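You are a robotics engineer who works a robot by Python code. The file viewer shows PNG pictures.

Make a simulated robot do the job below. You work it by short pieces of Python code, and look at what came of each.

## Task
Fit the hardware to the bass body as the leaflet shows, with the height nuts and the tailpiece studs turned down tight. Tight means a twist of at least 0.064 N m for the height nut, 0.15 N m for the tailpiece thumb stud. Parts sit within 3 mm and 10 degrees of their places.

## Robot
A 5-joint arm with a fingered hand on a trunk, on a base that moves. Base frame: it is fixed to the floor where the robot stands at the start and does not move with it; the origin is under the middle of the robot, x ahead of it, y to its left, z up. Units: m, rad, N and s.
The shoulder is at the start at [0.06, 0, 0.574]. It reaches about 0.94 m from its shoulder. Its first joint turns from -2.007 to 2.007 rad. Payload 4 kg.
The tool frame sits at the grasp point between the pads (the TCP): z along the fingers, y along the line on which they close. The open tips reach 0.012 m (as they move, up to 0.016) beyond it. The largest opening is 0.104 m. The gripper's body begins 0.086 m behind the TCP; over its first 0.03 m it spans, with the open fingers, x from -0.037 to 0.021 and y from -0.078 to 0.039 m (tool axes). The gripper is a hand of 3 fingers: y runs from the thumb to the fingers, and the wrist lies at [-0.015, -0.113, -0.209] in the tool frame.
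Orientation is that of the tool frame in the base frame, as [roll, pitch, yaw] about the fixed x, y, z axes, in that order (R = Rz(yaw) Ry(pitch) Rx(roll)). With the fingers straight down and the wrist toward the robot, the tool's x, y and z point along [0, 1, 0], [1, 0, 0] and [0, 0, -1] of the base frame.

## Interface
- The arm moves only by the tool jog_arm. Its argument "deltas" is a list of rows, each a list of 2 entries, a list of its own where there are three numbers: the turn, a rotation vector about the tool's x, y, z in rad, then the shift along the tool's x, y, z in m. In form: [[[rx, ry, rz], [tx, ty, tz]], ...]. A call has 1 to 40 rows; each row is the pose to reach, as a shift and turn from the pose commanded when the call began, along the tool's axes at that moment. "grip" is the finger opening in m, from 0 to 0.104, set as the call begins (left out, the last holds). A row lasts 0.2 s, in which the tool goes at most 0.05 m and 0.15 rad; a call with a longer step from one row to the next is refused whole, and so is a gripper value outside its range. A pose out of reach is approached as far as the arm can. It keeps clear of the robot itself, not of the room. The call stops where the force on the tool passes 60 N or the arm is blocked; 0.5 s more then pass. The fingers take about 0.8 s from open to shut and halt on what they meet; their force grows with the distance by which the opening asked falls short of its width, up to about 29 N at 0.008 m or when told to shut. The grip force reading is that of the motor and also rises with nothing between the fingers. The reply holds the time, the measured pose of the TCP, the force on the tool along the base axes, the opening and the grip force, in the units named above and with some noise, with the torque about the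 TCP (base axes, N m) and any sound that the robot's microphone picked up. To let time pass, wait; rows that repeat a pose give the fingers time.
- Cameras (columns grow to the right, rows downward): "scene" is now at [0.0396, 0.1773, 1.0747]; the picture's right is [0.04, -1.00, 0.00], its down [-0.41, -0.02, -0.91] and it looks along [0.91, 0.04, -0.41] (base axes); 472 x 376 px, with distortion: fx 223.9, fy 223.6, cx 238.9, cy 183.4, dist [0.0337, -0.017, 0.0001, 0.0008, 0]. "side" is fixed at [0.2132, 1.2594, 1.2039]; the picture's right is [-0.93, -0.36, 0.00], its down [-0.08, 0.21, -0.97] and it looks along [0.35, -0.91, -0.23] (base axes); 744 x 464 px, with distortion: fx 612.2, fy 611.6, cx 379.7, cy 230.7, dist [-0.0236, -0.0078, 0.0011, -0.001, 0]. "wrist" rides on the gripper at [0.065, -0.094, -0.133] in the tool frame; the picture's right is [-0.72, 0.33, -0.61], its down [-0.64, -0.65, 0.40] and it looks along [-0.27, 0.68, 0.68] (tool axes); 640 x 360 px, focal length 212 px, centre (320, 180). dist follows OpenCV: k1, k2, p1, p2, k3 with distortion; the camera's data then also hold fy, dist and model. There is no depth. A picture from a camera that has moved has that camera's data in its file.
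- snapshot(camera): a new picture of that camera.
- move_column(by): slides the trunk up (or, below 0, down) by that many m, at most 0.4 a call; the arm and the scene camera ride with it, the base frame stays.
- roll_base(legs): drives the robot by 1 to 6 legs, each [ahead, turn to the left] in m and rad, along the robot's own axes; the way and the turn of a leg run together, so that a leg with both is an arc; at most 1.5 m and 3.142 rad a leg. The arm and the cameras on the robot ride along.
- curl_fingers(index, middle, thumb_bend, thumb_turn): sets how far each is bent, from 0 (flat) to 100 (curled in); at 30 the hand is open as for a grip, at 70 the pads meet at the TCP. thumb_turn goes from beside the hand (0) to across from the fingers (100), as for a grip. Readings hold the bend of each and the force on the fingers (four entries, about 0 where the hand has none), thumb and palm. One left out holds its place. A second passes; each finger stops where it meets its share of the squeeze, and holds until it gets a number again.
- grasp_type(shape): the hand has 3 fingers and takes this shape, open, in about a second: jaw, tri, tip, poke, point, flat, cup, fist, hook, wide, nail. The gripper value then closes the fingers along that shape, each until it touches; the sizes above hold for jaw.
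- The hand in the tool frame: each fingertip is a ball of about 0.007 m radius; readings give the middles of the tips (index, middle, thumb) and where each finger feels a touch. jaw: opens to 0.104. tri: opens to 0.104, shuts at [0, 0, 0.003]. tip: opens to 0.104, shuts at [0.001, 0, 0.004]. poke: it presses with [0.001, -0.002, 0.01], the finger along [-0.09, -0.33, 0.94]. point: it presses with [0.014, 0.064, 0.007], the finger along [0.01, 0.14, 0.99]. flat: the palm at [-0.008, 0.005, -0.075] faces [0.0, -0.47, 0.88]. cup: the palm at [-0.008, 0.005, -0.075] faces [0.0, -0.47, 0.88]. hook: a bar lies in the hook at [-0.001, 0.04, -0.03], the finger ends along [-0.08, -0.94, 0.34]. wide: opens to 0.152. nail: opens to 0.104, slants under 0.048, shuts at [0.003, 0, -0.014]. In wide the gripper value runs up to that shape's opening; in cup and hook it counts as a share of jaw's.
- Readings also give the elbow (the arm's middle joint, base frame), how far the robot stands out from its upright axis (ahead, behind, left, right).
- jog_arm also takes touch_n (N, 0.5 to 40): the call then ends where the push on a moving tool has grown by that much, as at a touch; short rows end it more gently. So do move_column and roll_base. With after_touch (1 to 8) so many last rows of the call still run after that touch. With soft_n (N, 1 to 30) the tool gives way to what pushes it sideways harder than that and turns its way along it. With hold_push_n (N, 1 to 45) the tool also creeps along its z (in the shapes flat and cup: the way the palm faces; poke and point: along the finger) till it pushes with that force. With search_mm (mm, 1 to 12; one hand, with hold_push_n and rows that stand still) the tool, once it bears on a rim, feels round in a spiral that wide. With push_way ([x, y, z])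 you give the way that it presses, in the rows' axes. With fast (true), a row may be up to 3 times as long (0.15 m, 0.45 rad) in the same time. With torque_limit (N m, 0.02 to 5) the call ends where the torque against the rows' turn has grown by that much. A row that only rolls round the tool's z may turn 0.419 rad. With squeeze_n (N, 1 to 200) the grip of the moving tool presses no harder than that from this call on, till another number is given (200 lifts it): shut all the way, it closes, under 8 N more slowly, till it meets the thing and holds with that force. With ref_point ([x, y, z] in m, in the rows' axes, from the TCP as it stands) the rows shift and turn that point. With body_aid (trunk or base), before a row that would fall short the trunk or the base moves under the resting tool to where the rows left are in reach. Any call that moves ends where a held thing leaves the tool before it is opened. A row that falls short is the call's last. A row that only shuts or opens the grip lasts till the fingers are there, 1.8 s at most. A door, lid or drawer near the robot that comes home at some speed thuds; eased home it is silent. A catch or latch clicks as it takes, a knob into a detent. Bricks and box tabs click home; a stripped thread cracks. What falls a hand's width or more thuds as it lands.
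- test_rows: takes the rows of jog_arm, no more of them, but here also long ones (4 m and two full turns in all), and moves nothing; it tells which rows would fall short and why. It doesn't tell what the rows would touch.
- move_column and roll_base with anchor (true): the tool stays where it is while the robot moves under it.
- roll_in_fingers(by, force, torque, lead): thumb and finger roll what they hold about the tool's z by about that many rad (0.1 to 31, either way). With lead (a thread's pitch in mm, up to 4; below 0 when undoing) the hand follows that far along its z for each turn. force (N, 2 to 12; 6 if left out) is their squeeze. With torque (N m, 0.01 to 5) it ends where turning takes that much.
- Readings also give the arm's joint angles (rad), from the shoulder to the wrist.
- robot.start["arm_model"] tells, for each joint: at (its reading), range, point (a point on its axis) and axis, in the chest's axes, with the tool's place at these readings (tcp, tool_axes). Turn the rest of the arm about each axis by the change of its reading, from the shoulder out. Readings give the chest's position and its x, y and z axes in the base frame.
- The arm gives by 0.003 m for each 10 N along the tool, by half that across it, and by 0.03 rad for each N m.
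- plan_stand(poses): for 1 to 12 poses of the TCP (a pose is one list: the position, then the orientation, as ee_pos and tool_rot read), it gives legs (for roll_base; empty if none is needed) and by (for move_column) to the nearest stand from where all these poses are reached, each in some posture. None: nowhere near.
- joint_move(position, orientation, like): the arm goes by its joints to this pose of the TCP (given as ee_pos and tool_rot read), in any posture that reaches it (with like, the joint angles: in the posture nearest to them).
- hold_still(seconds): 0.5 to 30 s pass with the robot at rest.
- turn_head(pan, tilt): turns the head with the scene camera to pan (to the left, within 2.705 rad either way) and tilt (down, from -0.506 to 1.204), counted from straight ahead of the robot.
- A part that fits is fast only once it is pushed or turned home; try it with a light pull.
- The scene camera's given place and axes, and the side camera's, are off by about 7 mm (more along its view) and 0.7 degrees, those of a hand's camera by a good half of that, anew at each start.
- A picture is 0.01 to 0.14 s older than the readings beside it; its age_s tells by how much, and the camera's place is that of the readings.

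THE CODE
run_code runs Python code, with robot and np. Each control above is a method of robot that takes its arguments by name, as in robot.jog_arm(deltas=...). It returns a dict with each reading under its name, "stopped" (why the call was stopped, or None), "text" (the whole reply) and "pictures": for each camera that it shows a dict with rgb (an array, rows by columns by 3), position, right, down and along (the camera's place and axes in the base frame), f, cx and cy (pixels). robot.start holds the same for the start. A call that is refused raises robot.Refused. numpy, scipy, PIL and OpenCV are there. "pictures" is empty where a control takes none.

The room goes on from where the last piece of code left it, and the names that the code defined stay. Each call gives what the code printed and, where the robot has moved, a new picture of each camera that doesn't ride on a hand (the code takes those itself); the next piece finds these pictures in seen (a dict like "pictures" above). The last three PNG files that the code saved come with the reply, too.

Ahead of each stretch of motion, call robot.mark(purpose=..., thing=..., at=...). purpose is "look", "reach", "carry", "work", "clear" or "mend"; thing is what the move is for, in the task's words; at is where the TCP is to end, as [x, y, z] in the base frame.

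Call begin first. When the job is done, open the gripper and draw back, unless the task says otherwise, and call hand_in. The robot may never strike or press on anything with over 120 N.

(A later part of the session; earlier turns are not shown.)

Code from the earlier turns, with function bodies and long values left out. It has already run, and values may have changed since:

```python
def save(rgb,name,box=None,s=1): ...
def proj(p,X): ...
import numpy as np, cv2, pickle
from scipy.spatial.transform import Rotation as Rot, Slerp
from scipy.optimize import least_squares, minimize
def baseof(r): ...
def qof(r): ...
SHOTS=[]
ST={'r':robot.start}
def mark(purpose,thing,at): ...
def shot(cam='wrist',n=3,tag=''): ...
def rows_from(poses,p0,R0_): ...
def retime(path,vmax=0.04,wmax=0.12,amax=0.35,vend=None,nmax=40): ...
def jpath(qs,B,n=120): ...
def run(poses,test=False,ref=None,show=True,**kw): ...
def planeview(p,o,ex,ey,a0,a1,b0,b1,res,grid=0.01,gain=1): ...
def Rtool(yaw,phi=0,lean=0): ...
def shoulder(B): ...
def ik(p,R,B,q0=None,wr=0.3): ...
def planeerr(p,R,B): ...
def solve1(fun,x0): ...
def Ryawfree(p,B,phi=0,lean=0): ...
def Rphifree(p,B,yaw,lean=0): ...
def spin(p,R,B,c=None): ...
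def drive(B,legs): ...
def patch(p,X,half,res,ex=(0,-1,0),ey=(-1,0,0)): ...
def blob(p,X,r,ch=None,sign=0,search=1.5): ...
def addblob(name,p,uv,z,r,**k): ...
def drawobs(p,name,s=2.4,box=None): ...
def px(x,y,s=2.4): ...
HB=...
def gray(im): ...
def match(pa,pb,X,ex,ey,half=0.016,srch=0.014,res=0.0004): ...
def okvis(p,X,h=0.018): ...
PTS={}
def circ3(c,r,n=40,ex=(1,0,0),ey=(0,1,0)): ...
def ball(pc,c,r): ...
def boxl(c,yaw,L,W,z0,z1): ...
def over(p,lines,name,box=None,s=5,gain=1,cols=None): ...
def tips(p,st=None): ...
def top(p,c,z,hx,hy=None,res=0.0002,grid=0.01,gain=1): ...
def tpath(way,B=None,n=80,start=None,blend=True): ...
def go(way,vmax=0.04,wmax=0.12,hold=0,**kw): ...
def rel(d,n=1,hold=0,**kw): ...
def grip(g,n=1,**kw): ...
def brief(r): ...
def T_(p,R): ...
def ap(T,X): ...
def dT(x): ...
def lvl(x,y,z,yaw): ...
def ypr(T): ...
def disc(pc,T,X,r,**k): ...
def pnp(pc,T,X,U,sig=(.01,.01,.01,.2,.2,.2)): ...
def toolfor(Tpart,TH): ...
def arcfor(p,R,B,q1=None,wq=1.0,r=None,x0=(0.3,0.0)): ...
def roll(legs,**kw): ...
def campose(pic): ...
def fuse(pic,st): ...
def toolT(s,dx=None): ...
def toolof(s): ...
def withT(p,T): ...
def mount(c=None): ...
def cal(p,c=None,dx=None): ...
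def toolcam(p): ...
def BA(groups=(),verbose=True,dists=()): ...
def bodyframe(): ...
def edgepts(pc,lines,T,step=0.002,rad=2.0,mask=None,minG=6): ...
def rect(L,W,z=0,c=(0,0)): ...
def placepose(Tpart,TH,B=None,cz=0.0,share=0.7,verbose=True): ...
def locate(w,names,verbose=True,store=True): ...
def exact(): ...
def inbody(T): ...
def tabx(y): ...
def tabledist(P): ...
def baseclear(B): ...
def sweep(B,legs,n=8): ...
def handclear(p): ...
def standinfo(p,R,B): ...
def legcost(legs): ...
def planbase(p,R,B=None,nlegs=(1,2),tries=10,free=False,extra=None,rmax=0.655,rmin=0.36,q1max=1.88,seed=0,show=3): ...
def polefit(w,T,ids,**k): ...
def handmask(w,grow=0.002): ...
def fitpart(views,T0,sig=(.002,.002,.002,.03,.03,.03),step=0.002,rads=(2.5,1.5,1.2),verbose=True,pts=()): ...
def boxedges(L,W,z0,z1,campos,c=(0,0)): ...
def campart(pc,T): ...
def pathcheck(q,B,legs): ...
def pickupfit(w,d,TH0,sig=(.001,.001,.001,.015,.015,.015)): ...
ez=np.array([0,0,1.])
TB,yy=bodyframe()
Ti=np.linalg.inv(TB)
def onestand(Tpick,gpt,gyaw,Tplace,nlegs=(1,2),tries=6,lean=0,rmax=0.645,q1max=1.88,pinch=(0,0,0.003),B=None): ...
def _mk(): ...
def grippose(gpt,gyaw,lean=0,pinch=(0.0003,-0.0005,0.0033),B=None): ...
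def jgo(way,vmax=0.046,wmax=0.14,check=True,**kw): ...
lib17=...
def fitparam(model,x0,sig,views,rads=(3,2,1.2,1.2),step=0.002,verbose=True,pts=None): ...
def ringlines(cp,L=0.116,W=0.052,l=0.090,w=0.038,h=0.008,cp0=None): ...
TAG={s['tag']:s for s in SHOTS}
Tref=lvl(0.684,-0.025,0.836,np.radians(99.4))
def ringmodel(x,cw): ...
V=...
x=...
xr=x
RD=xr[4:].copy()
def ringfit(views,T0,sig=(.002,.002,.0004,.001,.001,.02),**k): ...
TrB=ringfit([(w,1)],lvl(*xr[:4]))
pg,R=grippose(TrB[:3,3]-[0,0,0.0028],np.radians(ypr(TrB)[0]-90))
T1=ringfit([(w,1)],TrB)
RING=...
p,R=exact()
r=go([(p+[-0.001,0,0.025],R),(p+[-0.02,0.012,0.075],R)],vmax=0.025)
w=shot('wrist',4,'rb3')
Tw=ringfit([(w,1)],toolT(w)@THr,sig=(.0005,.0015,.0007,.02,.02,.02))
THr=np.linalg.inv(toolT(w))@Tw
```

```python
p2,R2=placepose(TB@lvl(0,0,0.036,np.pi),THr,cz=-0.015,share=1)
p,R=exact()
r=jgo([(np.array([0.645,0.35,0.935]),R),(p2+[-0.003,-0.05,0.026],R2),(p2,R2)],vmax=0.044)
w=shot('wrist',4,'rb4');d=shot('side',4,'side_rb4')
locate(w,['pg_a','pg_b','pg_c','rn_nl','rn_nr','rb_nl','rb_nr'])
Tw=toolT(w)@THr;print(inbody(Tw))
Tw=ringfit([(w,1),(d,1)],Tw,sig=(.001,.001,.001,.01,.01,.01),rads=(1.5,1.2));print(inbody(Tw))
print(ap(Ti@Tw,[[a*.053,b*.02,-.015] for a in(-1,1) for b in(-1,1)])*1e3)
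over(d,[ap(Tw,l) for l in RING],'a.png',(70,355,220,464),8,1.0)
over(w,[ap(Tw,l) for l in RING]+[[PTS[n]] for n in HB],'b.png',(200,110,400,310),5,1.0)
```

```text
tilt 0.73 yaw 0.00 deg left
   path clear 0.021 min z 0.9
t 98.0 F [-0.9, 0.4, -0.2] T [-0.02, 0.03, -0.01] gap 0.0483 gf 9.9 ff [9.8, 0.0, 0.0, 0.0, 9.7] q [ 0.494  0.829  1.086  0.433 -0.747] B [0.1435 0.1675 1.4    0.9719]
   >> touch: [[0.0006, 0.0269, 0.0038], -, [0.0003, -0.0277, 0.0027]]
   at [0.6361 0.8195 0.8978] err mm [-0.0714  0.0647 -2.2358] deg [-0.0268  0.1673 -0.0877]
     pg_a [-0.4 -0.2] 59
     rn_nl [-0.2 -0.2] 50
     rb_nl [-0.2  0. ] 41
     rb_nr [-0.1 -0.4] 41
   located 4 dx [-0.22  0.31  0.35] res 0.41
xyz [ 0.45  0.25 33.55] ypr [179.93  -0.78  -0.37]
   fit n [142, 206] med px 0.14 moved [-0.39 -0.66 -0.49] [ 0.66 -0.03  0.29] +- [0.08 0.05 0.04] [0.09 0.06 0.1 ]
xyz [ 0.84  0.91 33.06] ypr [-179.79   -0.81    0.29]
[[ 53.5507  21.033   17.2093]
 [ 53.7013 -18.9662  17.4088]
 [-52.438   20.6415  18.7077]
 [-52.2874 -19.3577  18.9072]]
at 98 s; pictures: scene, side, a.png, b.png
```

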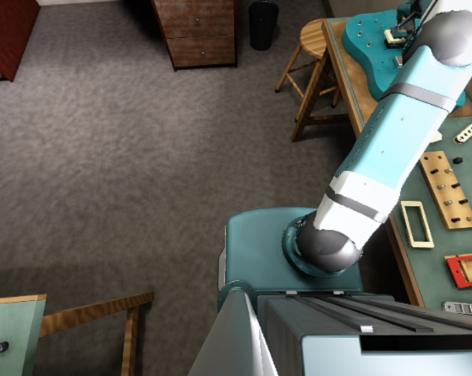

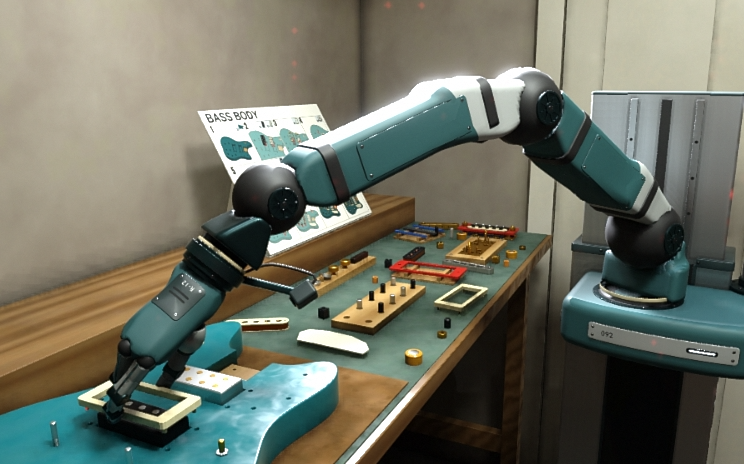

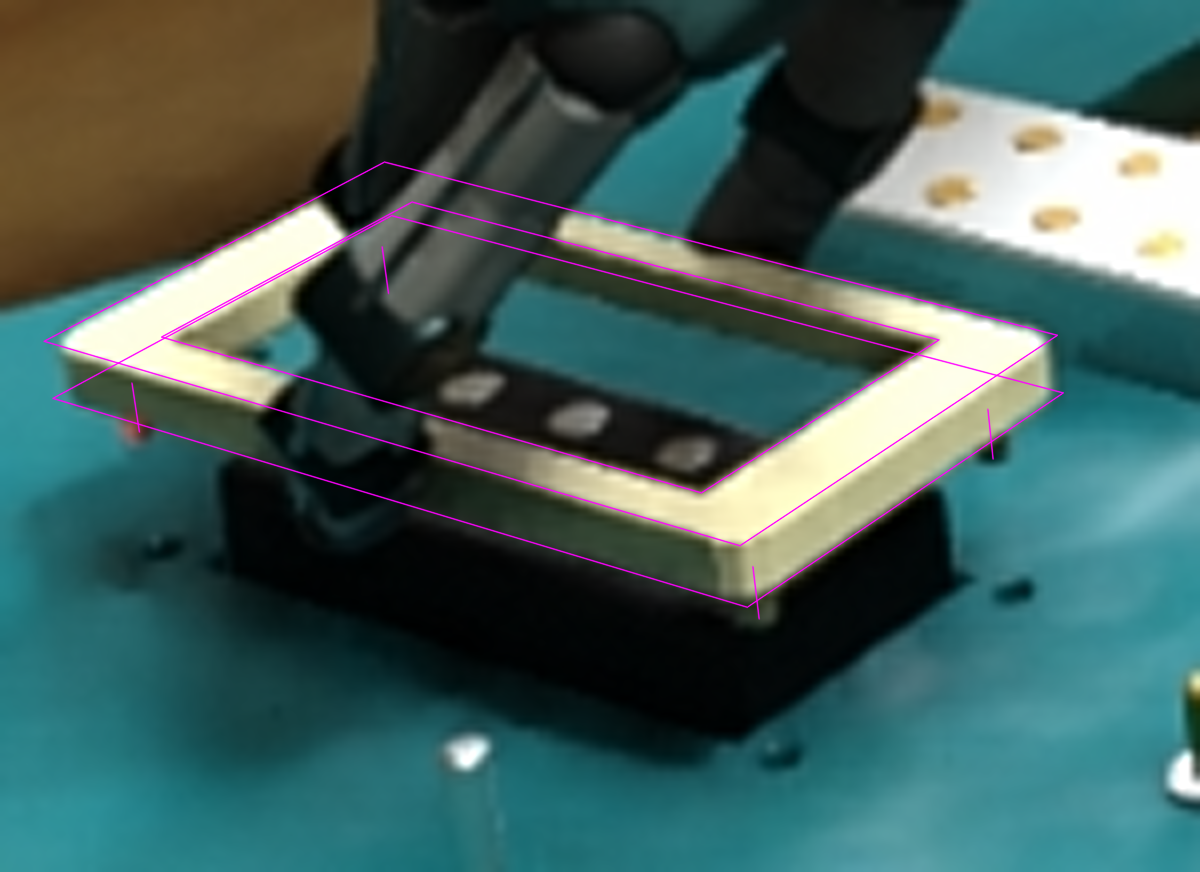

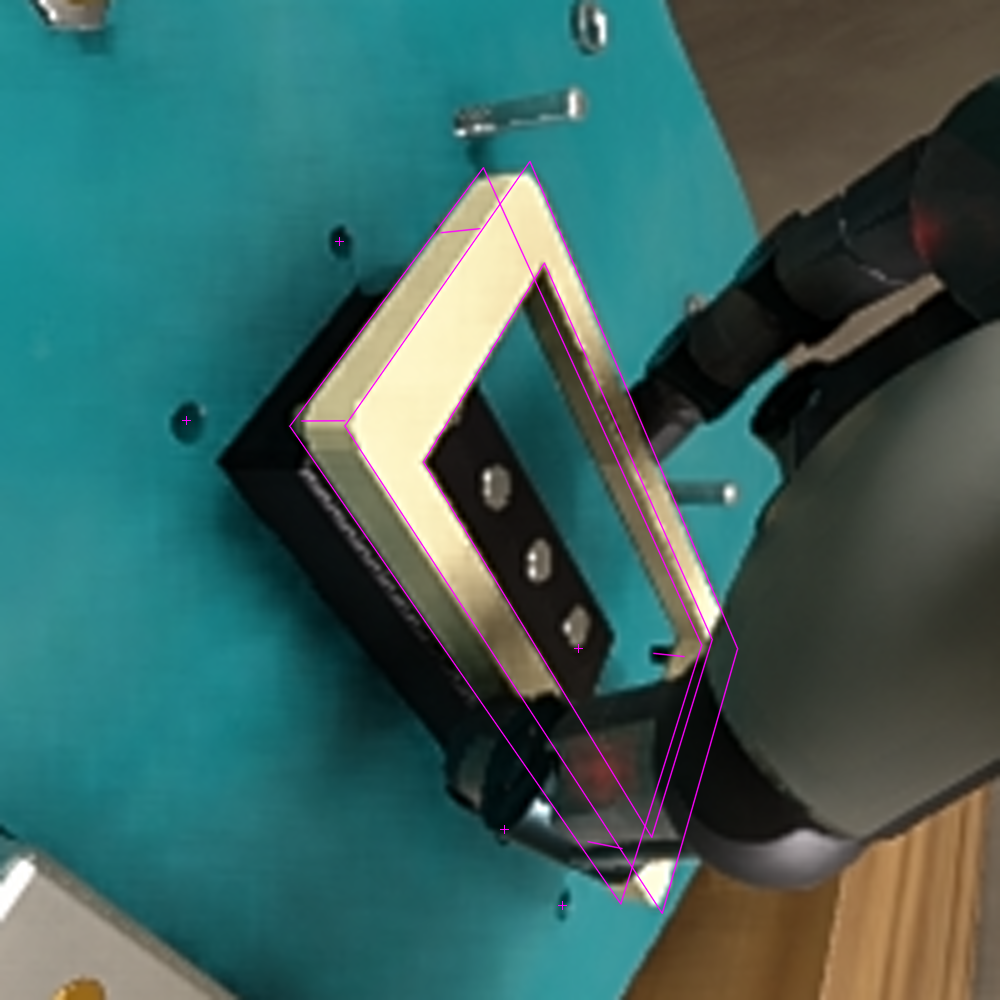

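```python
THr=np.linalg.inv(toolT(w))@Tw
p2,R2=placepose(TB@lvl(0,0,0.0175,np.pi),THr,cz=-0.015,share=0.8)
mark('carry','pickup ring',p2-[0,0,0.007])
r=go([(p2+[0,0,0.009],R2),(p2,R2)],vmax=0.006)
w=shot('wrist',4,'rb5');d=shot('side',4,'side_rb5')
locate(w,['pg_a','pg_b','rn_nl','rn_nr'],verbose=False)
Tw=toolT(w)@THr;print(inbody(Tw))
Tw=ringfit([(w,1),(d,1)],Tw,sig=(.001,.001,.001,.01,.01,.01),rads=(1.5,1.2));print(inbody(Tw))
print(ap(Ti@Tw,[[a*.053,b*.02,-.015] for a in(-1,1) for b in(-1,1)])*1e3)
over(d,[ap(Tw,l) for l in RING],'a.png',(70,355,220,464),8,1.3)
```

```text
tilt 0.55 yaw 0.14 deg left
t 99.6 F [0.0, 1.0, 1.5] T [-0.01, -0.01, 0.05] gap 0.0486 gf 9.5 ff [10.8, 0.0, 0.0, 0.0, 9.3] q [ 0.496  0.829  1.133  0.37  -0.75 ] B [0.1435 0.1676 1.4001 0.9719]
   >> touch: [[-0.0004, 0.0273, 0.0042], -, [0.0008, -0.0267, 0.003]]
   at [0.636  0.8181 0.8839] err mm [ 0.3133 -0.6718  1.9121] deg [ 0.0501 -0.2148  0.1233]
   located 2 dx [-0.04 -0.34  0.34] res 0.42
xyz [ 0.7  -1.05 19.14] ypr [-179.72   -0.24   -0.37]
   fit n [97, 186] med px 0.19 moved [ 0.09 -0.4   0.17] [ 0.26 -2.42  0.73] +- [0.14 0.07 0.05] [0.11 0.07 0.13]
xyz [ 0.61 -0.65 19.31] ypr [-178.98   -2.67   -0.13]
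[[ 52.4898  20.307    1.9098]
 [ 53.1977 -19.6867   1.8166]
 [-53.3786  18.4218   6.8415]
 [-52.6708 -21.5719   6.7483]]
at 100 s; pictures: scene, side, a.png
```

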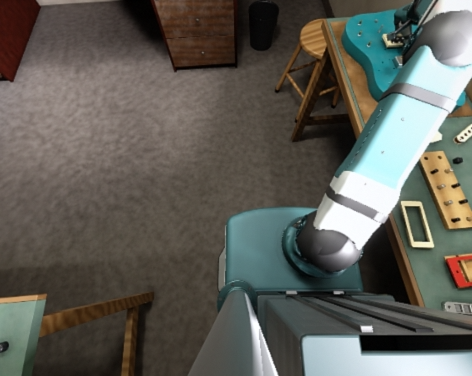

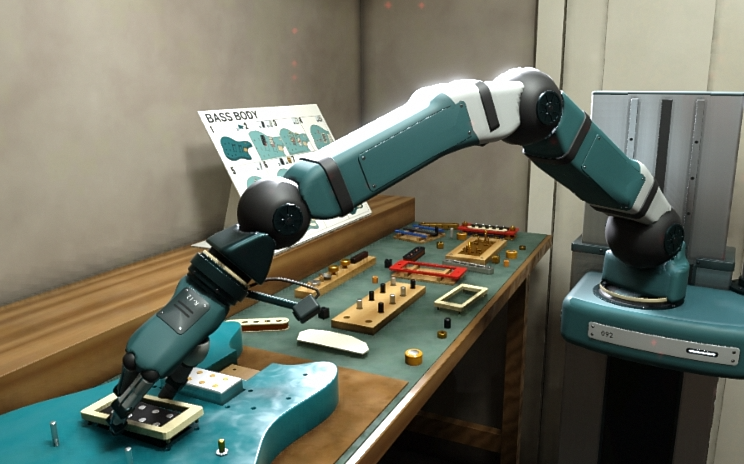

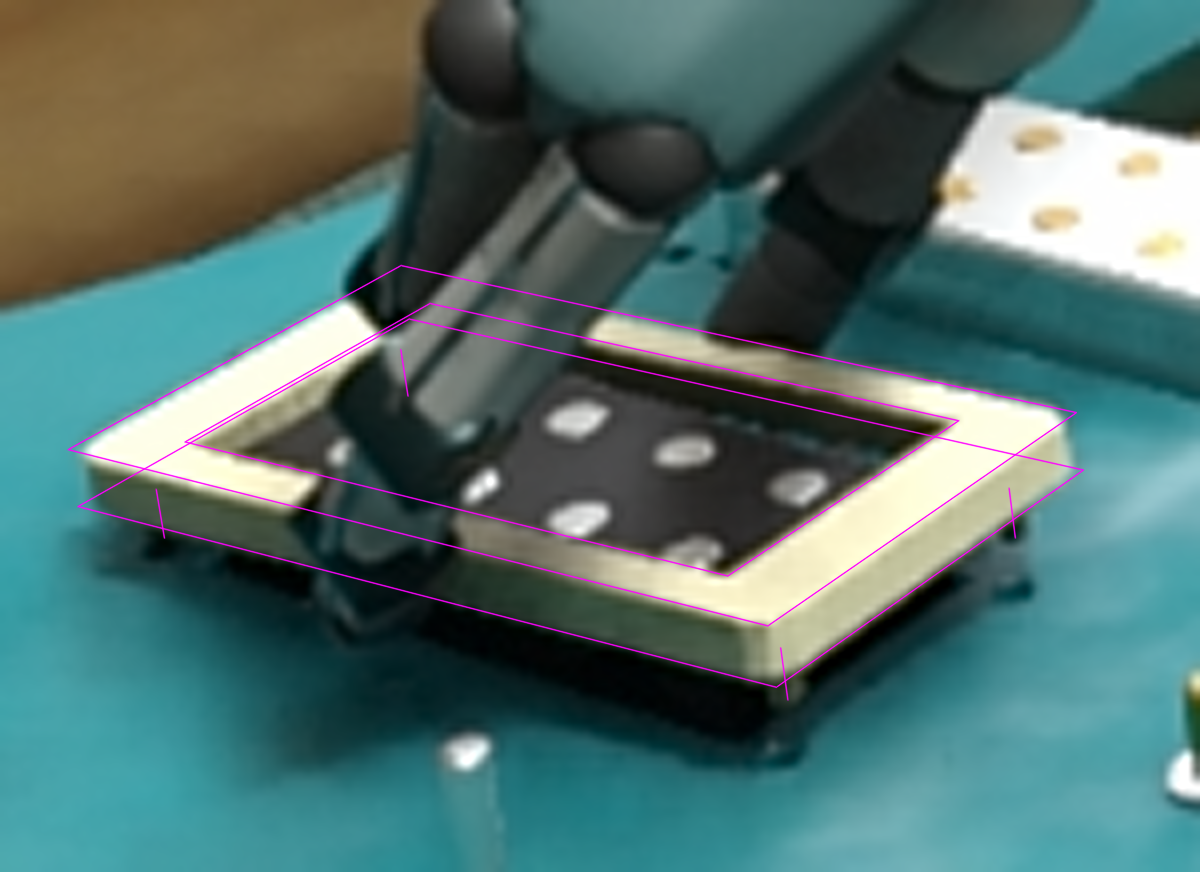

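```python
THr=np.linalg.inv(toolT(w))@Tw
def keeptilt(Tw,x,y,z,yaw,cz):
    """the part's pose with its tilt kept, its point (0,0,cz) at x,y,z of the body and the heading set"""
    M=Ti@Tw;a=ypr(M);Rm=Rot.from_euler('ZYX',[yaw,np.radians(a[1]),np.radians(a[2])]).as_matrix()
    return TB@T_(np.array([x,y,z])-Rm@[0,0,cz],Rm)
p2,R2=placepose(keeptilt(Tw,-0.0002,0.0002,0.0038,np.pi,-0.015),THr,cz=-0.015,share=0.8)
mark('mend','pickup ring',p2)
e=exact();print((p2-e[0])*1e3)
r=run([((p2+e[0])/2+[0,0,0.0008],R2),(p2,R2),(p2,R2)],ref=e)
def ringcheck(tag,TH):
    w=shot('wrist',4,tag);d=shot('side',4,'side_'+tag)
    locate(w,['pg_a','pg_b','rn_nl','rn_nr'],verbose=False)
    Tw=toolT(w)@TH;print(inbody(Tw))
    Tw=ringfit([(w,1),(d,1)],Tw,sig=(.001,.001,.001,.01,.03,.01),rads=(2.5,1.5,1.2));print(inbody(Tw))
    print(ap(Ti@Tw,[[a*.053,b*.02,-.015] for a in(-1,1) for b in(-1,1)])*1e3)
    over(d,[ap(Tw,l) for l in RING],'a.png',(70,335,270,464),6,1.3)
    return w,d,Tw,np.linalg.inv(toolT(w))@Tw
w,d,Tw,THr=ringcheck('rb6',THr)
```

```text
tilt 0.76 yaw 0.20 deg left
[ 0.1123  0.7352 -0.5193]
t 100.3 F [0.3, -0.4, 0.0] T [0.02, 0.0, 0.0] gap 0.0484 gf 9.8 ff [10.3, 0.0, 0.1, 0.0, 10.3] q [ 0.496  0.833  1.129  0.37  -0.731] B [0.1436 0.1676 1.4    0.9718]
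   >> touch: [[0.0015, 0.0273, 0.0046], -, [-0.0001, -0.0265, 0.0036]]
   err mm [-0.3012 -1.021  -1.1322] rot deg [ 0.0593  0.0504 -0.0835]
   located 2 dx [-0.27 -0.49  0.46] res 0.2
xyz [ 1.01 -0.28 17.8 ] ypr [-179.8    -3.35   -0.58]
   fit n [114, 191] med px 0.17 moved [-0.18  0.14 -0.39] [-0.11  2.78  0.02] +- [0.08 0.06 0.05] [0.11 0.07 0.11]
xyz [ 1.17 -0.42 17.4 ] ypr [-179.82   -0.57   -0.69]
[[ 53.9562  19.9312   2.1157]
 [ 54.0802 -20.0657   1.6354]
 [-52.038   19.5902   3.165 ]
 [-51.9141 -20.4067   2.6847]]
at 100 s; pictures: scene, side, a.png
```

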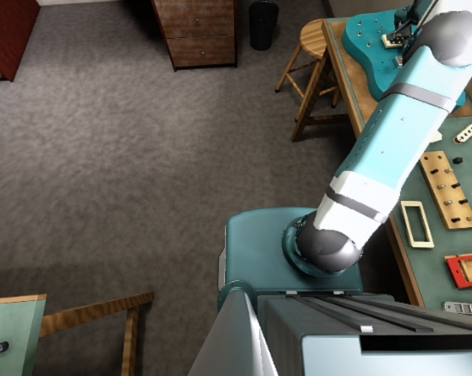

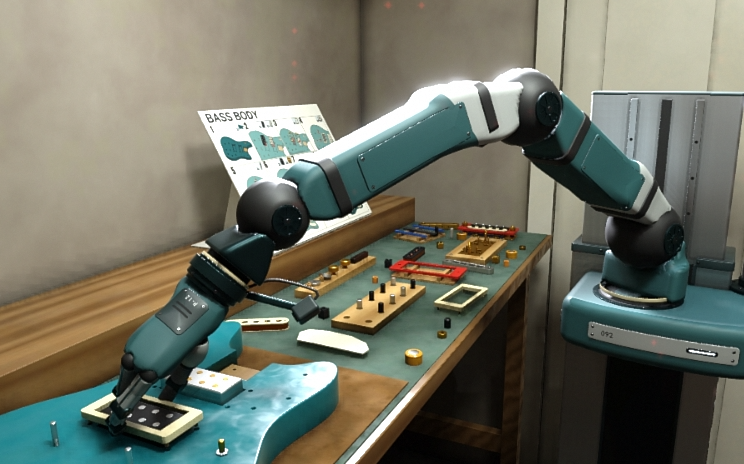

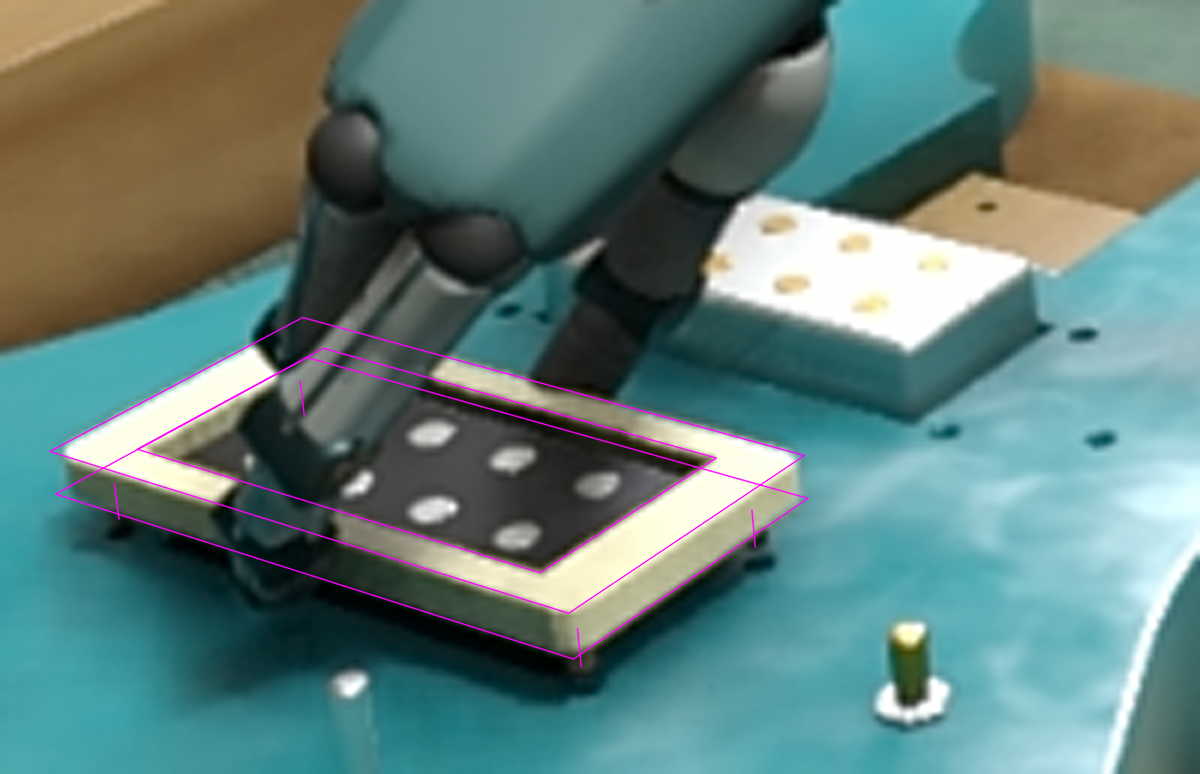

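```python
p,R=exact();ex,ey=TB[:3,0],TB[:3,1]
mark('carry','pickup ring',p-[0,0,0.008])
o=-ex*0.001+ey*0.0003
r=run([(p+o-ez*z*1e-3,R) for z in(0,0.5,1.5,3,4.5,6,7.5,9,10.5)],ref=(p,R),touch_n=5)
w,d,Tw,THr2=ringcheck('rb7',THr)
print([ap(Ti,x)*1e3 for x in tips(w)])
```

```text
t 102.5 F [0.7, 0.2, 1.3] T [0.01, 0.02, 0.06] gap 0.0484 gf 10.1 ff [9.8, 0.0, 0.0, 0.0, 9.4] q [ 0.494  0.838  1.136  0.36  -0.73 ] B [0.1435 0.1674 1.4    0.9718]
   >> touch: [[0.0001, 0.027, 0.0041], -, [0.0001, -0.0268, 0.0032]] | stopped in row 9: the force on the tool changed by as much as was asked; the commanded pose now lies on the row's line, as far along as the tool got
   err mm [-0.9498 -0.6388  6.8434] rot deg [ 0.1345 -0.0108  0.0526]
   located 2 dx [-0.13 -0.13  0.  ] res 0.45
xyz [-0.2  -0.02 13.32] ypr [-179.72   -0.59   -0.76]
   fit n [122, 193] med px 0.16 moved [-0.43 -0.2   0.55] [ 0.17  0.8  -0.01] +- [0.08 0.06 0.05] [0.11 0.07 0.1 ]
xyz [ 0.23  0.18 13.87] ypr [-179.73    0.21   -0.59]
[[ 53.19    20.5813  -0.7333]
 [ 53.3783 -19.4161  -1.148 ]
 [-52.8081  20.0863  -1.119 ]
 [-52.6198 -19.9111  -1.5337]]
[array([-0.9071, 30.9156, 11.1659]), array([-22.8943,  -3.0347,  70.3615]), array([ -1.812 , -32.9733,  10.3629])]
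at 103 s; pictures: scene, side, a.png
```

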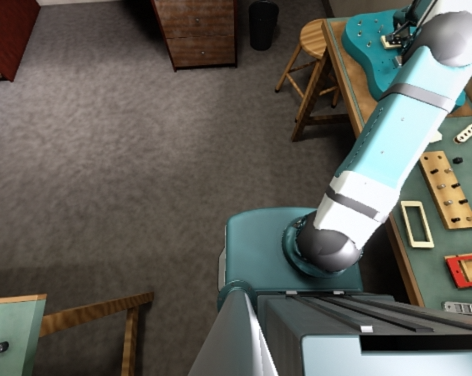

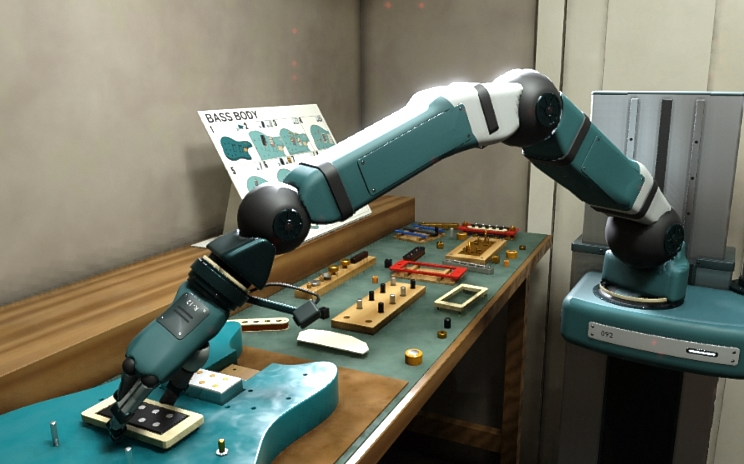

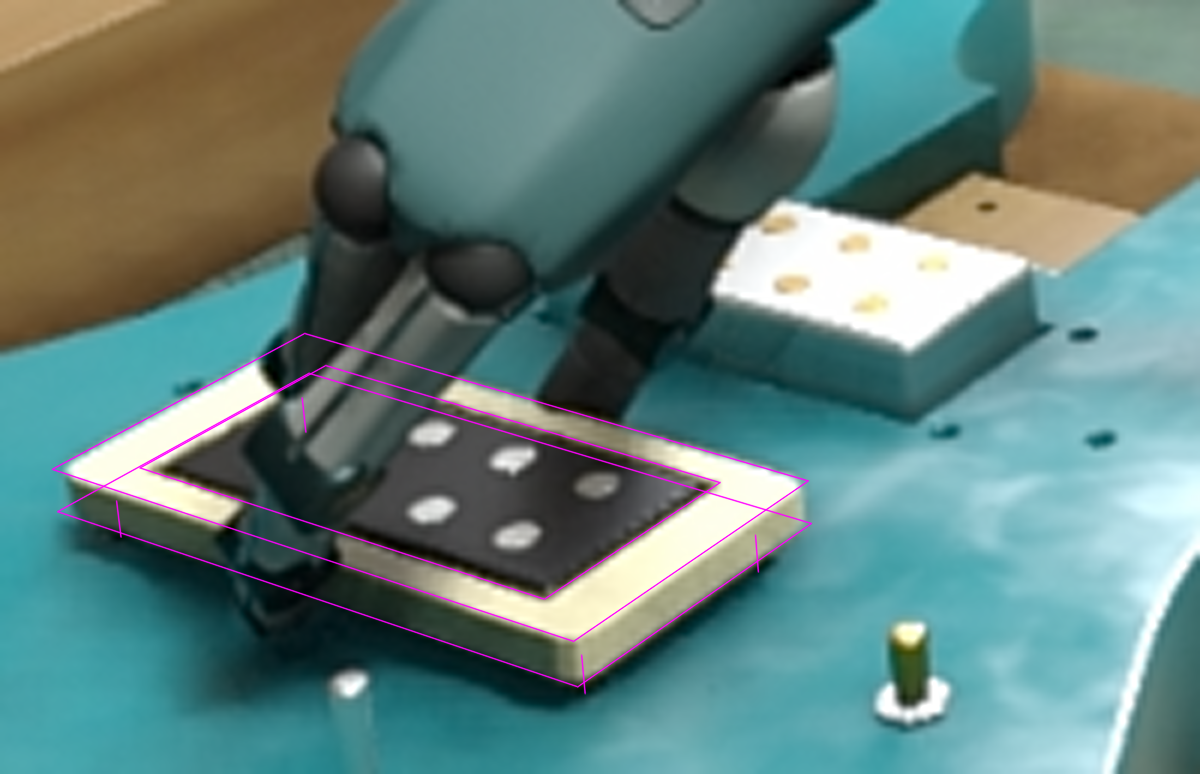

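```python
p,R=exact()
mark('work','pickup ring',p-[0,0,0.004])
o=-ex*0.0002-ey*0.0002
r=run([(p+o-ez*z*1e-3,R) for z in(1,2,3,4,5,6,7)],ref=(p,R),touch_n=12)
w,d,Tw,THr2=ringcheck('rb8',THr2)
print([ap(Ti,x)*1e3 for x in tips(w)])
```

```text
t 104.1 F [-2.7, 1.8, 10.4] T [-0.18, 0.0, -0.05] gap 0.0485 gf 9.7 ff [10.7, 0.0, 0.0, 0.1, 14.4] q [ 0.494  0.841  1.136  0.353 -0.731] B [0.1432 0.1651 1.4003 0.9707]
   >> touch: [[0.0003, 0.0266, 0.0048], -, [-0.0003, -0.0293, 0.0056]]
   err mm [-0.9737  1.5166  5.8229] rot deg [ 0.0604 -0.0247  0.0113]
   located 2 dx [-0.85  0.09  0.08] res 0.4
xyz [ 0.23  0.32 12.26] ypr [-179.68    0.3    -0.66]
   fit n [122, 202] med px 0.14 moved [-0.07  0.3   1.21] [ 0.05 -0.02 -0.15] +- [0.08 0.06 0.05] [0.11 0.07 0.1 ]
xyz [ 0.3   0.02 13.46] ypr [-179.83    0.29   -0.61]
[[ 53.3097  20.3288  -1.0582]
 [ 53.4287 -19.6687  -1.4844]
 [-52.6886  20.019   -1.5867]
 [-52.5695 -19.9785  -2.0129]]
[array([-0.9309, 31.0626,  9.597 ]), array([-22.9862,  -2.9783,  68.7152]), array([ -0.9701, -31.9583,   9.9723])]
at 104 s; pictures: scene, side, a.png
```

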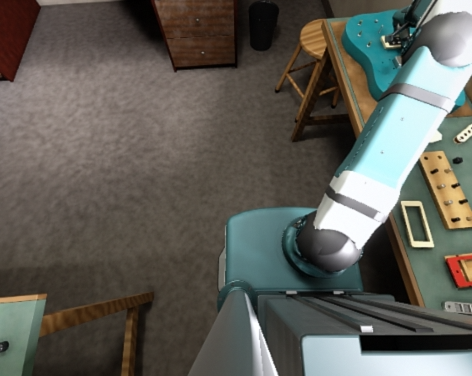

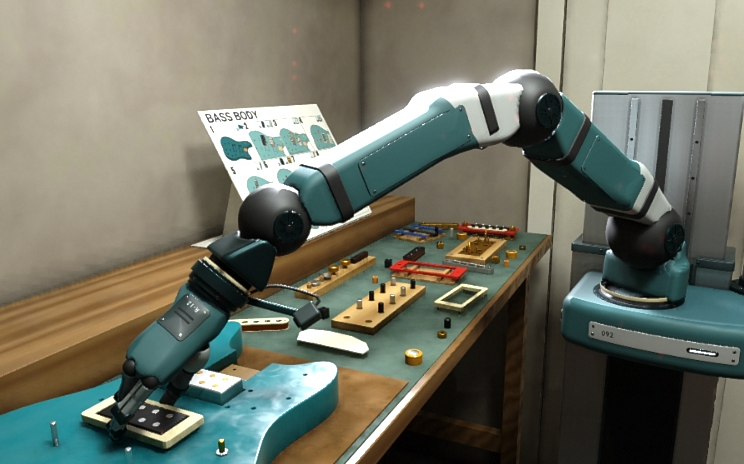

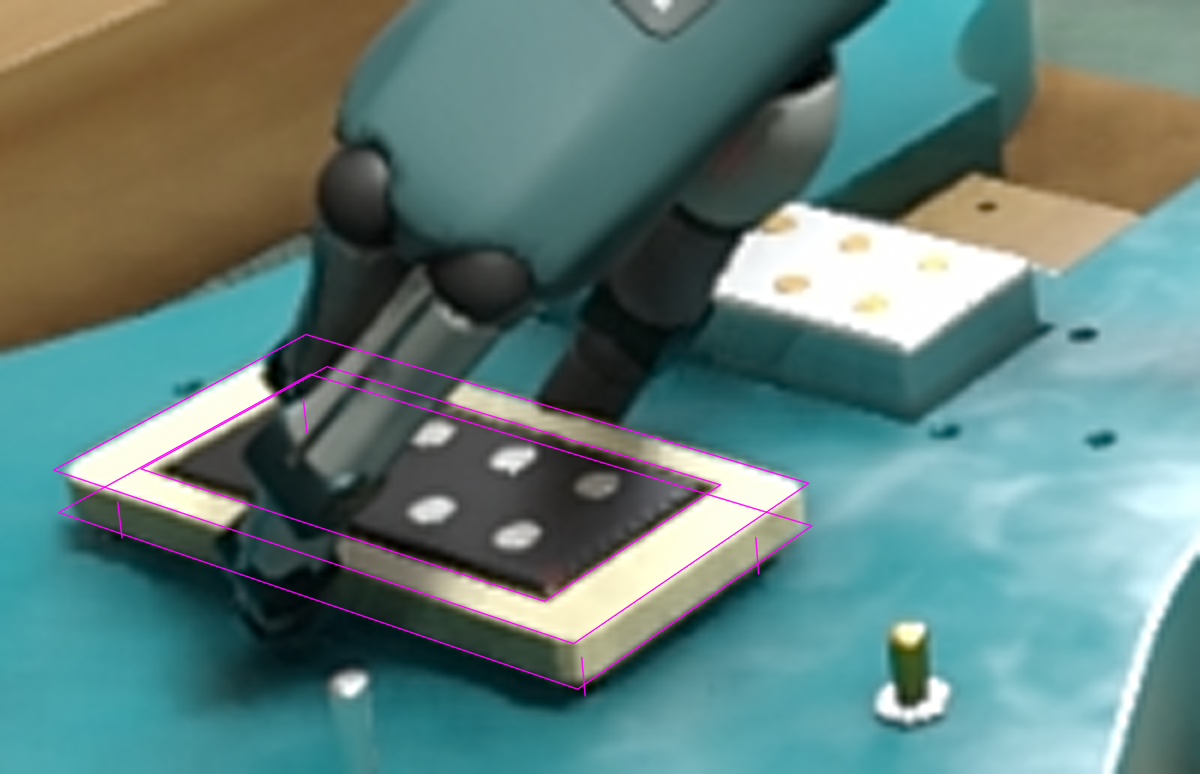

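```python
p,R=exact()
mark('work','pickup ring',p+[0,0,0.005])
r=rel([0.0008,-0.0013,0.005],n=2)
p,R=exact()
r=run([(p,R),(p,R),(p+ez*0.006,R),(p+ez*0.0125,R)],ref=(p,R),grip=0.06,show=False);brief(r)
r=grip(0.036)
w=shot('wrist',4,'rb9');d=shot('side',4,'side_rb9');locate(w,['pg_a','pg_b','rn_nl','rn_nr'],verbose=False)
print([ap(Ti,x)*1e3 for x in tips(w)])
Tw=ringfit([(w,1),(d,1)],Tw,sig=(.001,.001,.001,.01,.03,.01),rads=(2.5,1.5,1.2));print(inbody(Tw))
over(d,[ap(Tw,l) for l in RING]+[ball(cal(d),x,.007) for x in tips(w)],'a.png',(70,335,270,464),6,1.3)
```

```text
t 104.6 F [-0.3, 3.1, 4.8] T [0.02, 0.01, 0.01] gap 0.049 gf 10.7 ff [11.4, 0.0, 0.0, 0.0, 8.6] q [ 0.496  0.836  1.14   0.354 -0.731] B [0.1441 0.1669 1.4004 0.9712]
   >> touch: [[-0.0002, 0.028, 0.004], -, [0.0007, -0.0269, 0.0028]]
   at [0.6355 0.8181 0.8767]
t 107.3 F [0.0, 0.5, -1.1] T [0.0, -0.01, 0.02] gap 0.0594 gf 0.0 ff [0.0, 0.0, 0.0, 0.1, 0.0] q [ 0.496  0.824  1.129  0.38  -0.731] B [0.1443 0.1668 1.4    0.9714]
t 109.2 F [1.1, 3.0, 0.3] T [0.06, -0.01, -0.03] gap 0.0381 gf 6.5 ff [6.1, 0.0, 0.0, 0.0, 3.0] q [ 0.496  0.824  1.127  0.379 -0.73 ] B [0.1444 0.167  1.4001 0.9714]
   >> mean force: [0.29, 1.18, 0.25] | touch: [[0.0019, 0.0271, 0.0107], -, [0.0023, -0.0271, 0.0113]]
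   tips [[0.0001, 0.0249, 0.0038], [-0.0084, -0.0032, -0.0537], [0.0011, -0.0249, 0.0019]] ff [6.1, 0.0, 0.0, 0.0, 3.0, 0.0]
   located 2 dx [ 0.24 -0.03  0.4 ] res 0.08
[array([ 0.6994, 24.3123, 21.2209]), array([-20.1033,  -4.4038,  75.1722]), array([ -1.8478, -25.4678,  21.5481])]
   fit n [153, 205] med px 0.14 moved [0.   0.48 0.11] [-0.7  -0.12 -0.08] +- [0.08 0.04 0.04] [0.11 0.07 0.08]
xyz [ 0.29 -0.46 13.57] ypr [-179.91    0.16   -1.31]
at 109 s; pictures: scene, side, a.png
```

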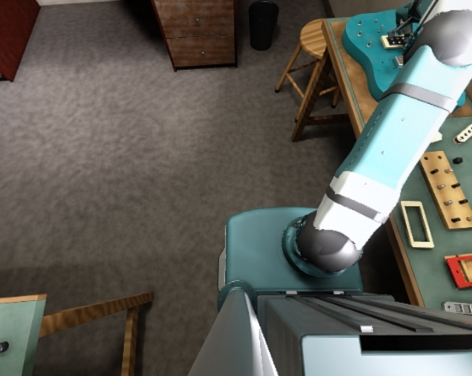

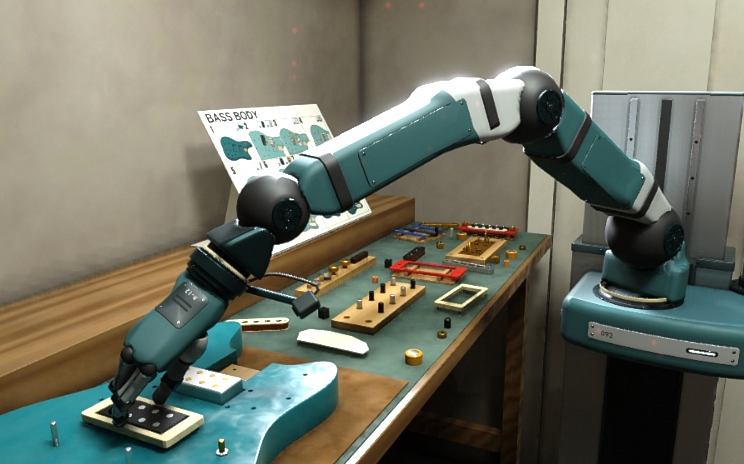

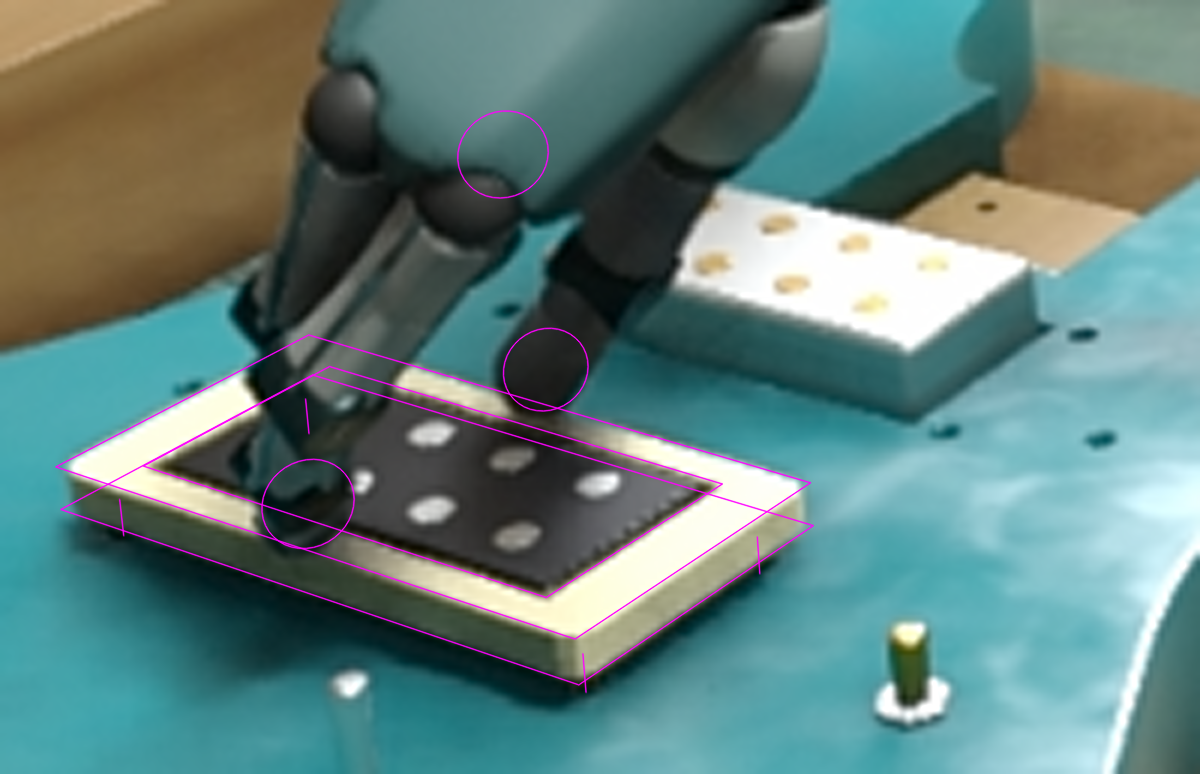

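```python
p,R=exact()
mark('work','pickup ring',p-[0,0,0.0065])
r=run([(p+ey*0.0005-ez*z*1e-3,R) for z in np.arange(2,23,2.)],ref=(p,R),touch_n=28)
w=shot('wrist',4,'rb10');d=shot('side',4,'side_rb10');locate(w,['pg_a','pg_b','rn_nl','rn_nr'],verbose=False)
print([ap(Ti,x)*1e3 for x in tips(w)])
for z in(0.008,0.0135):
    Tw=ringfit([(w,1),(d,1)],TB@lvl(0,0,z,np.pi),sig=(.001,.001,.002,.02,.02,.01),rads=(2.5,1.5,1.2));print(inbody(Tw))
over(d,[ap(TB@lvl(0,0,0.008,np.pi),l) for l in RING[:3]],'a.png',(70,335,270,464),6,1.3)
```

```text
t 112.0 F [-4.4, 1.1, 20.8] T [0.02, -0.07, -0.11] gap 0.0393 gf 10.0 ff [13.3, 0.0, 0.0, 0.1, 15.0] q [ 0.496  0.834  1.145  0.34  -0.73 ] B [0.1417 0.166  1.4002 0.9724]
   >> touch: [[-0.0005, 0.0266, 0.0103], -, [-0.0013, -0.0247, 0.0083]] | heard: snap
   err mm [-1.4972 -0.2661 13.2466] rot deg [ 0.5858 -0.6072  0.0375]
   located 2 dx [-0.58 -0.12  0.1 ] res 0.1
[array([ 0.9837, 24.4446, 12.874 ]), array([-21.9892,  -5.0051,  70.2003]), array([  0.5297, -24.6001,  13.8632])]
   fit n [131, 183] med px 0.14 moved [-0.49  0.3   0.02] [ 1.07  0.15 -0.03] +- [0.08 0.05 0.05] [0.12 0.07 0.09]
xyz [ 0.49 -0.3   8.02] ypr [179.97   0.15   1.07]
   fit n [85, 145] med px 0.18 moved [0.11 0.3  1.87] [ 0.44 -0.03  0.12] +- [0.11 0.08 0.06] [0.17 0.11 0.11]
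xyz [-0.11 -0.3  15.37] ypr [-179.88   -0.03    0.44]
at 112 s; pictures: scene, side, a.png
```

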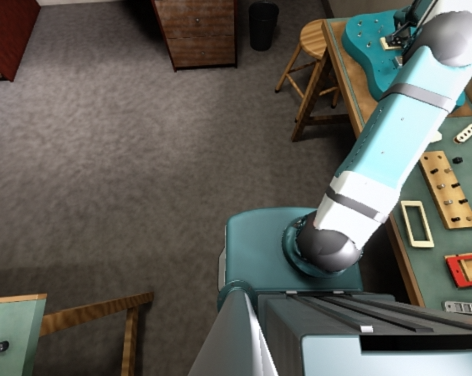

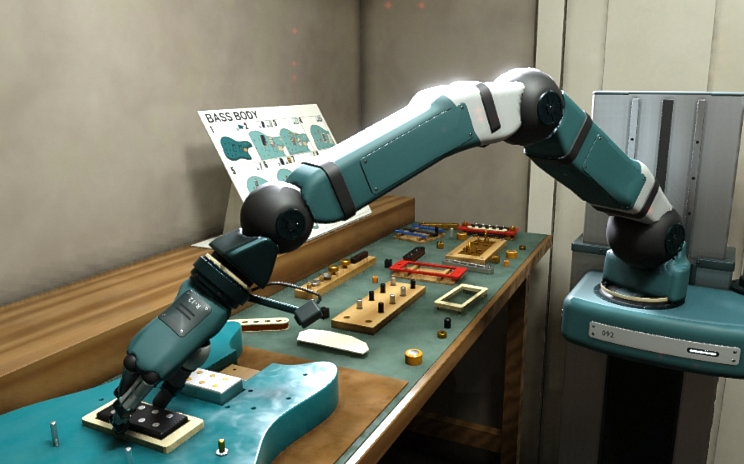

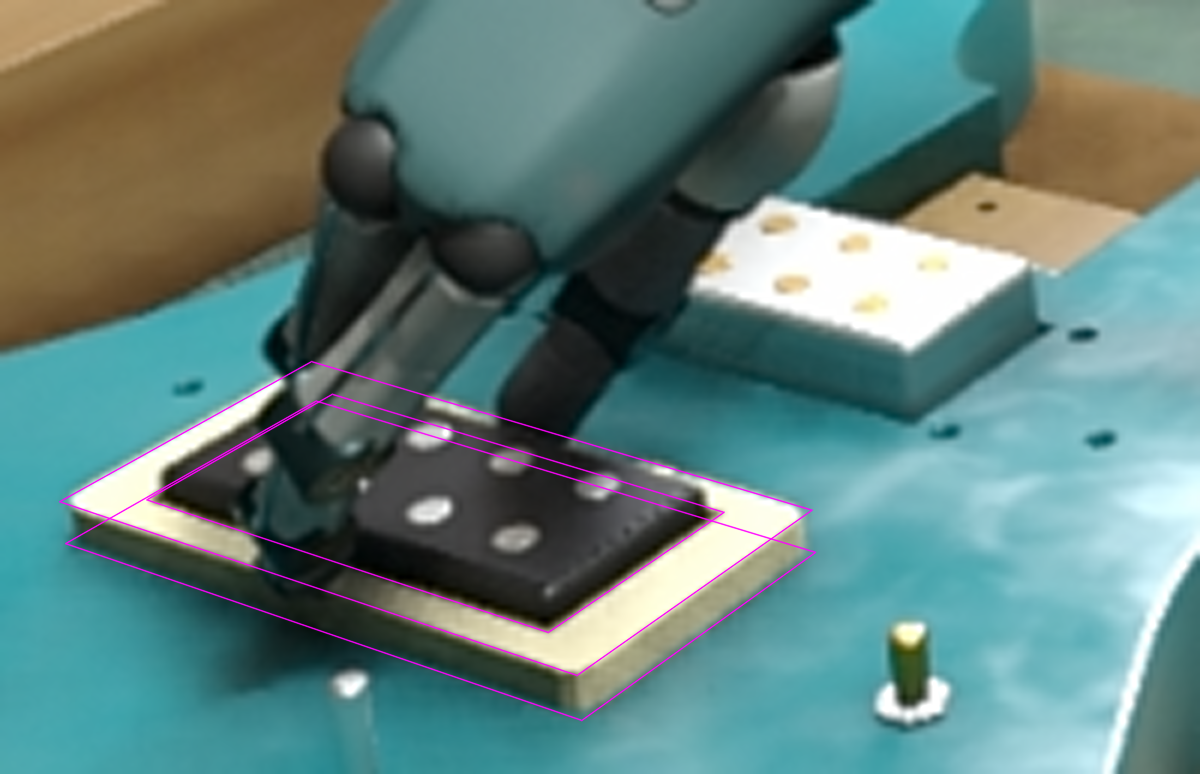

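```python
p,R=exact()
mark('clear','pickup ring',p+[0,0,0.07])
r=rel([0.001,0,0.0105],n=2)
p,R=exact()
r=go([(p+ez*0.008,R),(p+ez*0.03,R),(p+[-0.03,-0.035,0.07],R)],vmax=0.03,grip=0.066)
w=shot('wrist',4,'rb11');d=shot('side',4,'side_rb11');locate(w,['pg_a','pg_b','pg_c','rn_nl','rn_nr'],verbose=False)
TAG={s['tag']:s for s in SHOTS}
TrA=ringfit([(TAG['h1'],1),(d,1)],lvl(0.444,0.235,0.8353,np.radians(78.5)),sig=(.003,.003,.0003,.001,.001,.02));print(TrA[:3,3],ypr(TrA))
yA=np.radians(ypr(TrA)[0]);B=baseof(ST['r'])
for ph in(-28,-32):
    R=Rtool(yA-np.pi/2,np.radians(ph));pg=TrA[:3,3]-[0,0,0.003]-R@np.array([0,0,0.003])
    L=planbase(pg,R,B,tries=5,show=2,rmin=0.34)
    B1=drive(B,L[0]);p2,R2=toolfor(TB@lvl(0,-0.088,0.008,np.pi),np.linalg.inv(T_(pg,R))@TrA)
    planbase(p2,R2,B1,tries=5,show=2,rmax=0.64);print(pathcheck(qof(ST['r']),B,L[0])[1][::2].round(2).tolist())
save(w['rgb'],'a.png',(0,0,480,360),2.5)
```

```text
t 112.8 F [-1.5, 1.6, 7.1] T [-0.01, 0.07, 0.0] gap 0.0381 gf 8.3 ff [10.2, 0.1, 0.0, 0.0, 9.4] q [ 0.496  0.836  1.129  0.361 -0.73 ] B [0.1434 0.1667 1.3998 0.9712]
   >> touch: [[0.0, 0.0266, 0.0098], -, [-0.0001, -0.0257, 0.0091]]
   at [0.6363 0.8196 0.8818]
t 114.5 F [-0.6, -0.7, -1.6] T [-0.02, 0.01, -0.04] gap 0.0687 gf 0.3 ff [0.1, 0.1, 0.1, 0.0, 0.0] q [ 0.492  0.62   1.312  0.398 -0.728] B [0.1437 0.1669 1.4001 0.9714]
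   at [0.606  0.7837 0.9477] err mm [-0.3432 -0.8515 -4.0789] deg [-0.087   0.137  -0.0118]
   located 4 dx [-0.1  -0.12  0.52] res 0.5
   fit n [27, 229] med px 0.08 moved [-0.3   0.89  0.05] [-0.02  0.02  0.16] +- [0.1  0.13 0.1 ] [0.06 0.05 0.18]
[0.4431 0.2349 0.8353] [78.6622  0.0195 -0.0163]
  cost 0.98 [[0.265, 0.785], [0.104, -1.06]] B [0.079 0.518] 64 q1,r [1.88 0.34] clear 0.008
  cost 1.68 [[-0.101, -2.712], [-0.494, -0.663]] B [0.106 0.647] -113 q1,r [-1.22  0.37] clear -0.002
  cost 0.90 [[-0.145, 0.852], [-0.328, -0.299]] B [0.159 0.061] 96 q1,r [0.75 0.64] clear -0.0
  cost 1.32 [[-0.509, 0.932], [0.067, -1.455]] B [0.103 0.086] 34 q1,r [-0.32  0.64] clear 0.0
[[0.56, 0.85, 0.95], [0.45, 0.95, 0.95], [0.33, 1.05, 0.95], [0.2, 1.12, 0.95], [0.05, 1.17, 0.95], [0.05, 1.2, 0.95], [0.21, 1.21, 0.95], [0.36, 1.18, 0.95], [0.5, 1.12, 0.95], [0.63, 1.04, 0.95]]
  cost 0.97 [[0.285, 0.709], [0.11, -1.04]] B [0.091 0.546] 61 q1,r [1.88 0.34] clear 0.014
  cost 1.72 [[-0.109, -2.83], [-0.499, -0.6]] B [0.145 0.653] -116 q1,r [-1.22  0.34] clear 0.0
  cost 0.82 [[-0.154, 0.634], [-0.319, 0.143]] B [0.127 0.085] 106 q1,r [0.98 0.64] clear -0.0
[[0.56, 0.84, 0.95], [0.47, 0.95, 0.95], [0.36, 1.05, 0.95], [0.24, 1.13, 0.95], [0.11, 1.19, 0.95], [0.12, 1.22, 0.95], [0.27, 1.22, 0.95], [0.42, 1.19, 0.95], [0.55, 1.12, 0.95], [0.67, 1.03, 0.95]]
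at 114 s; pictures: scene, side, a.png
```

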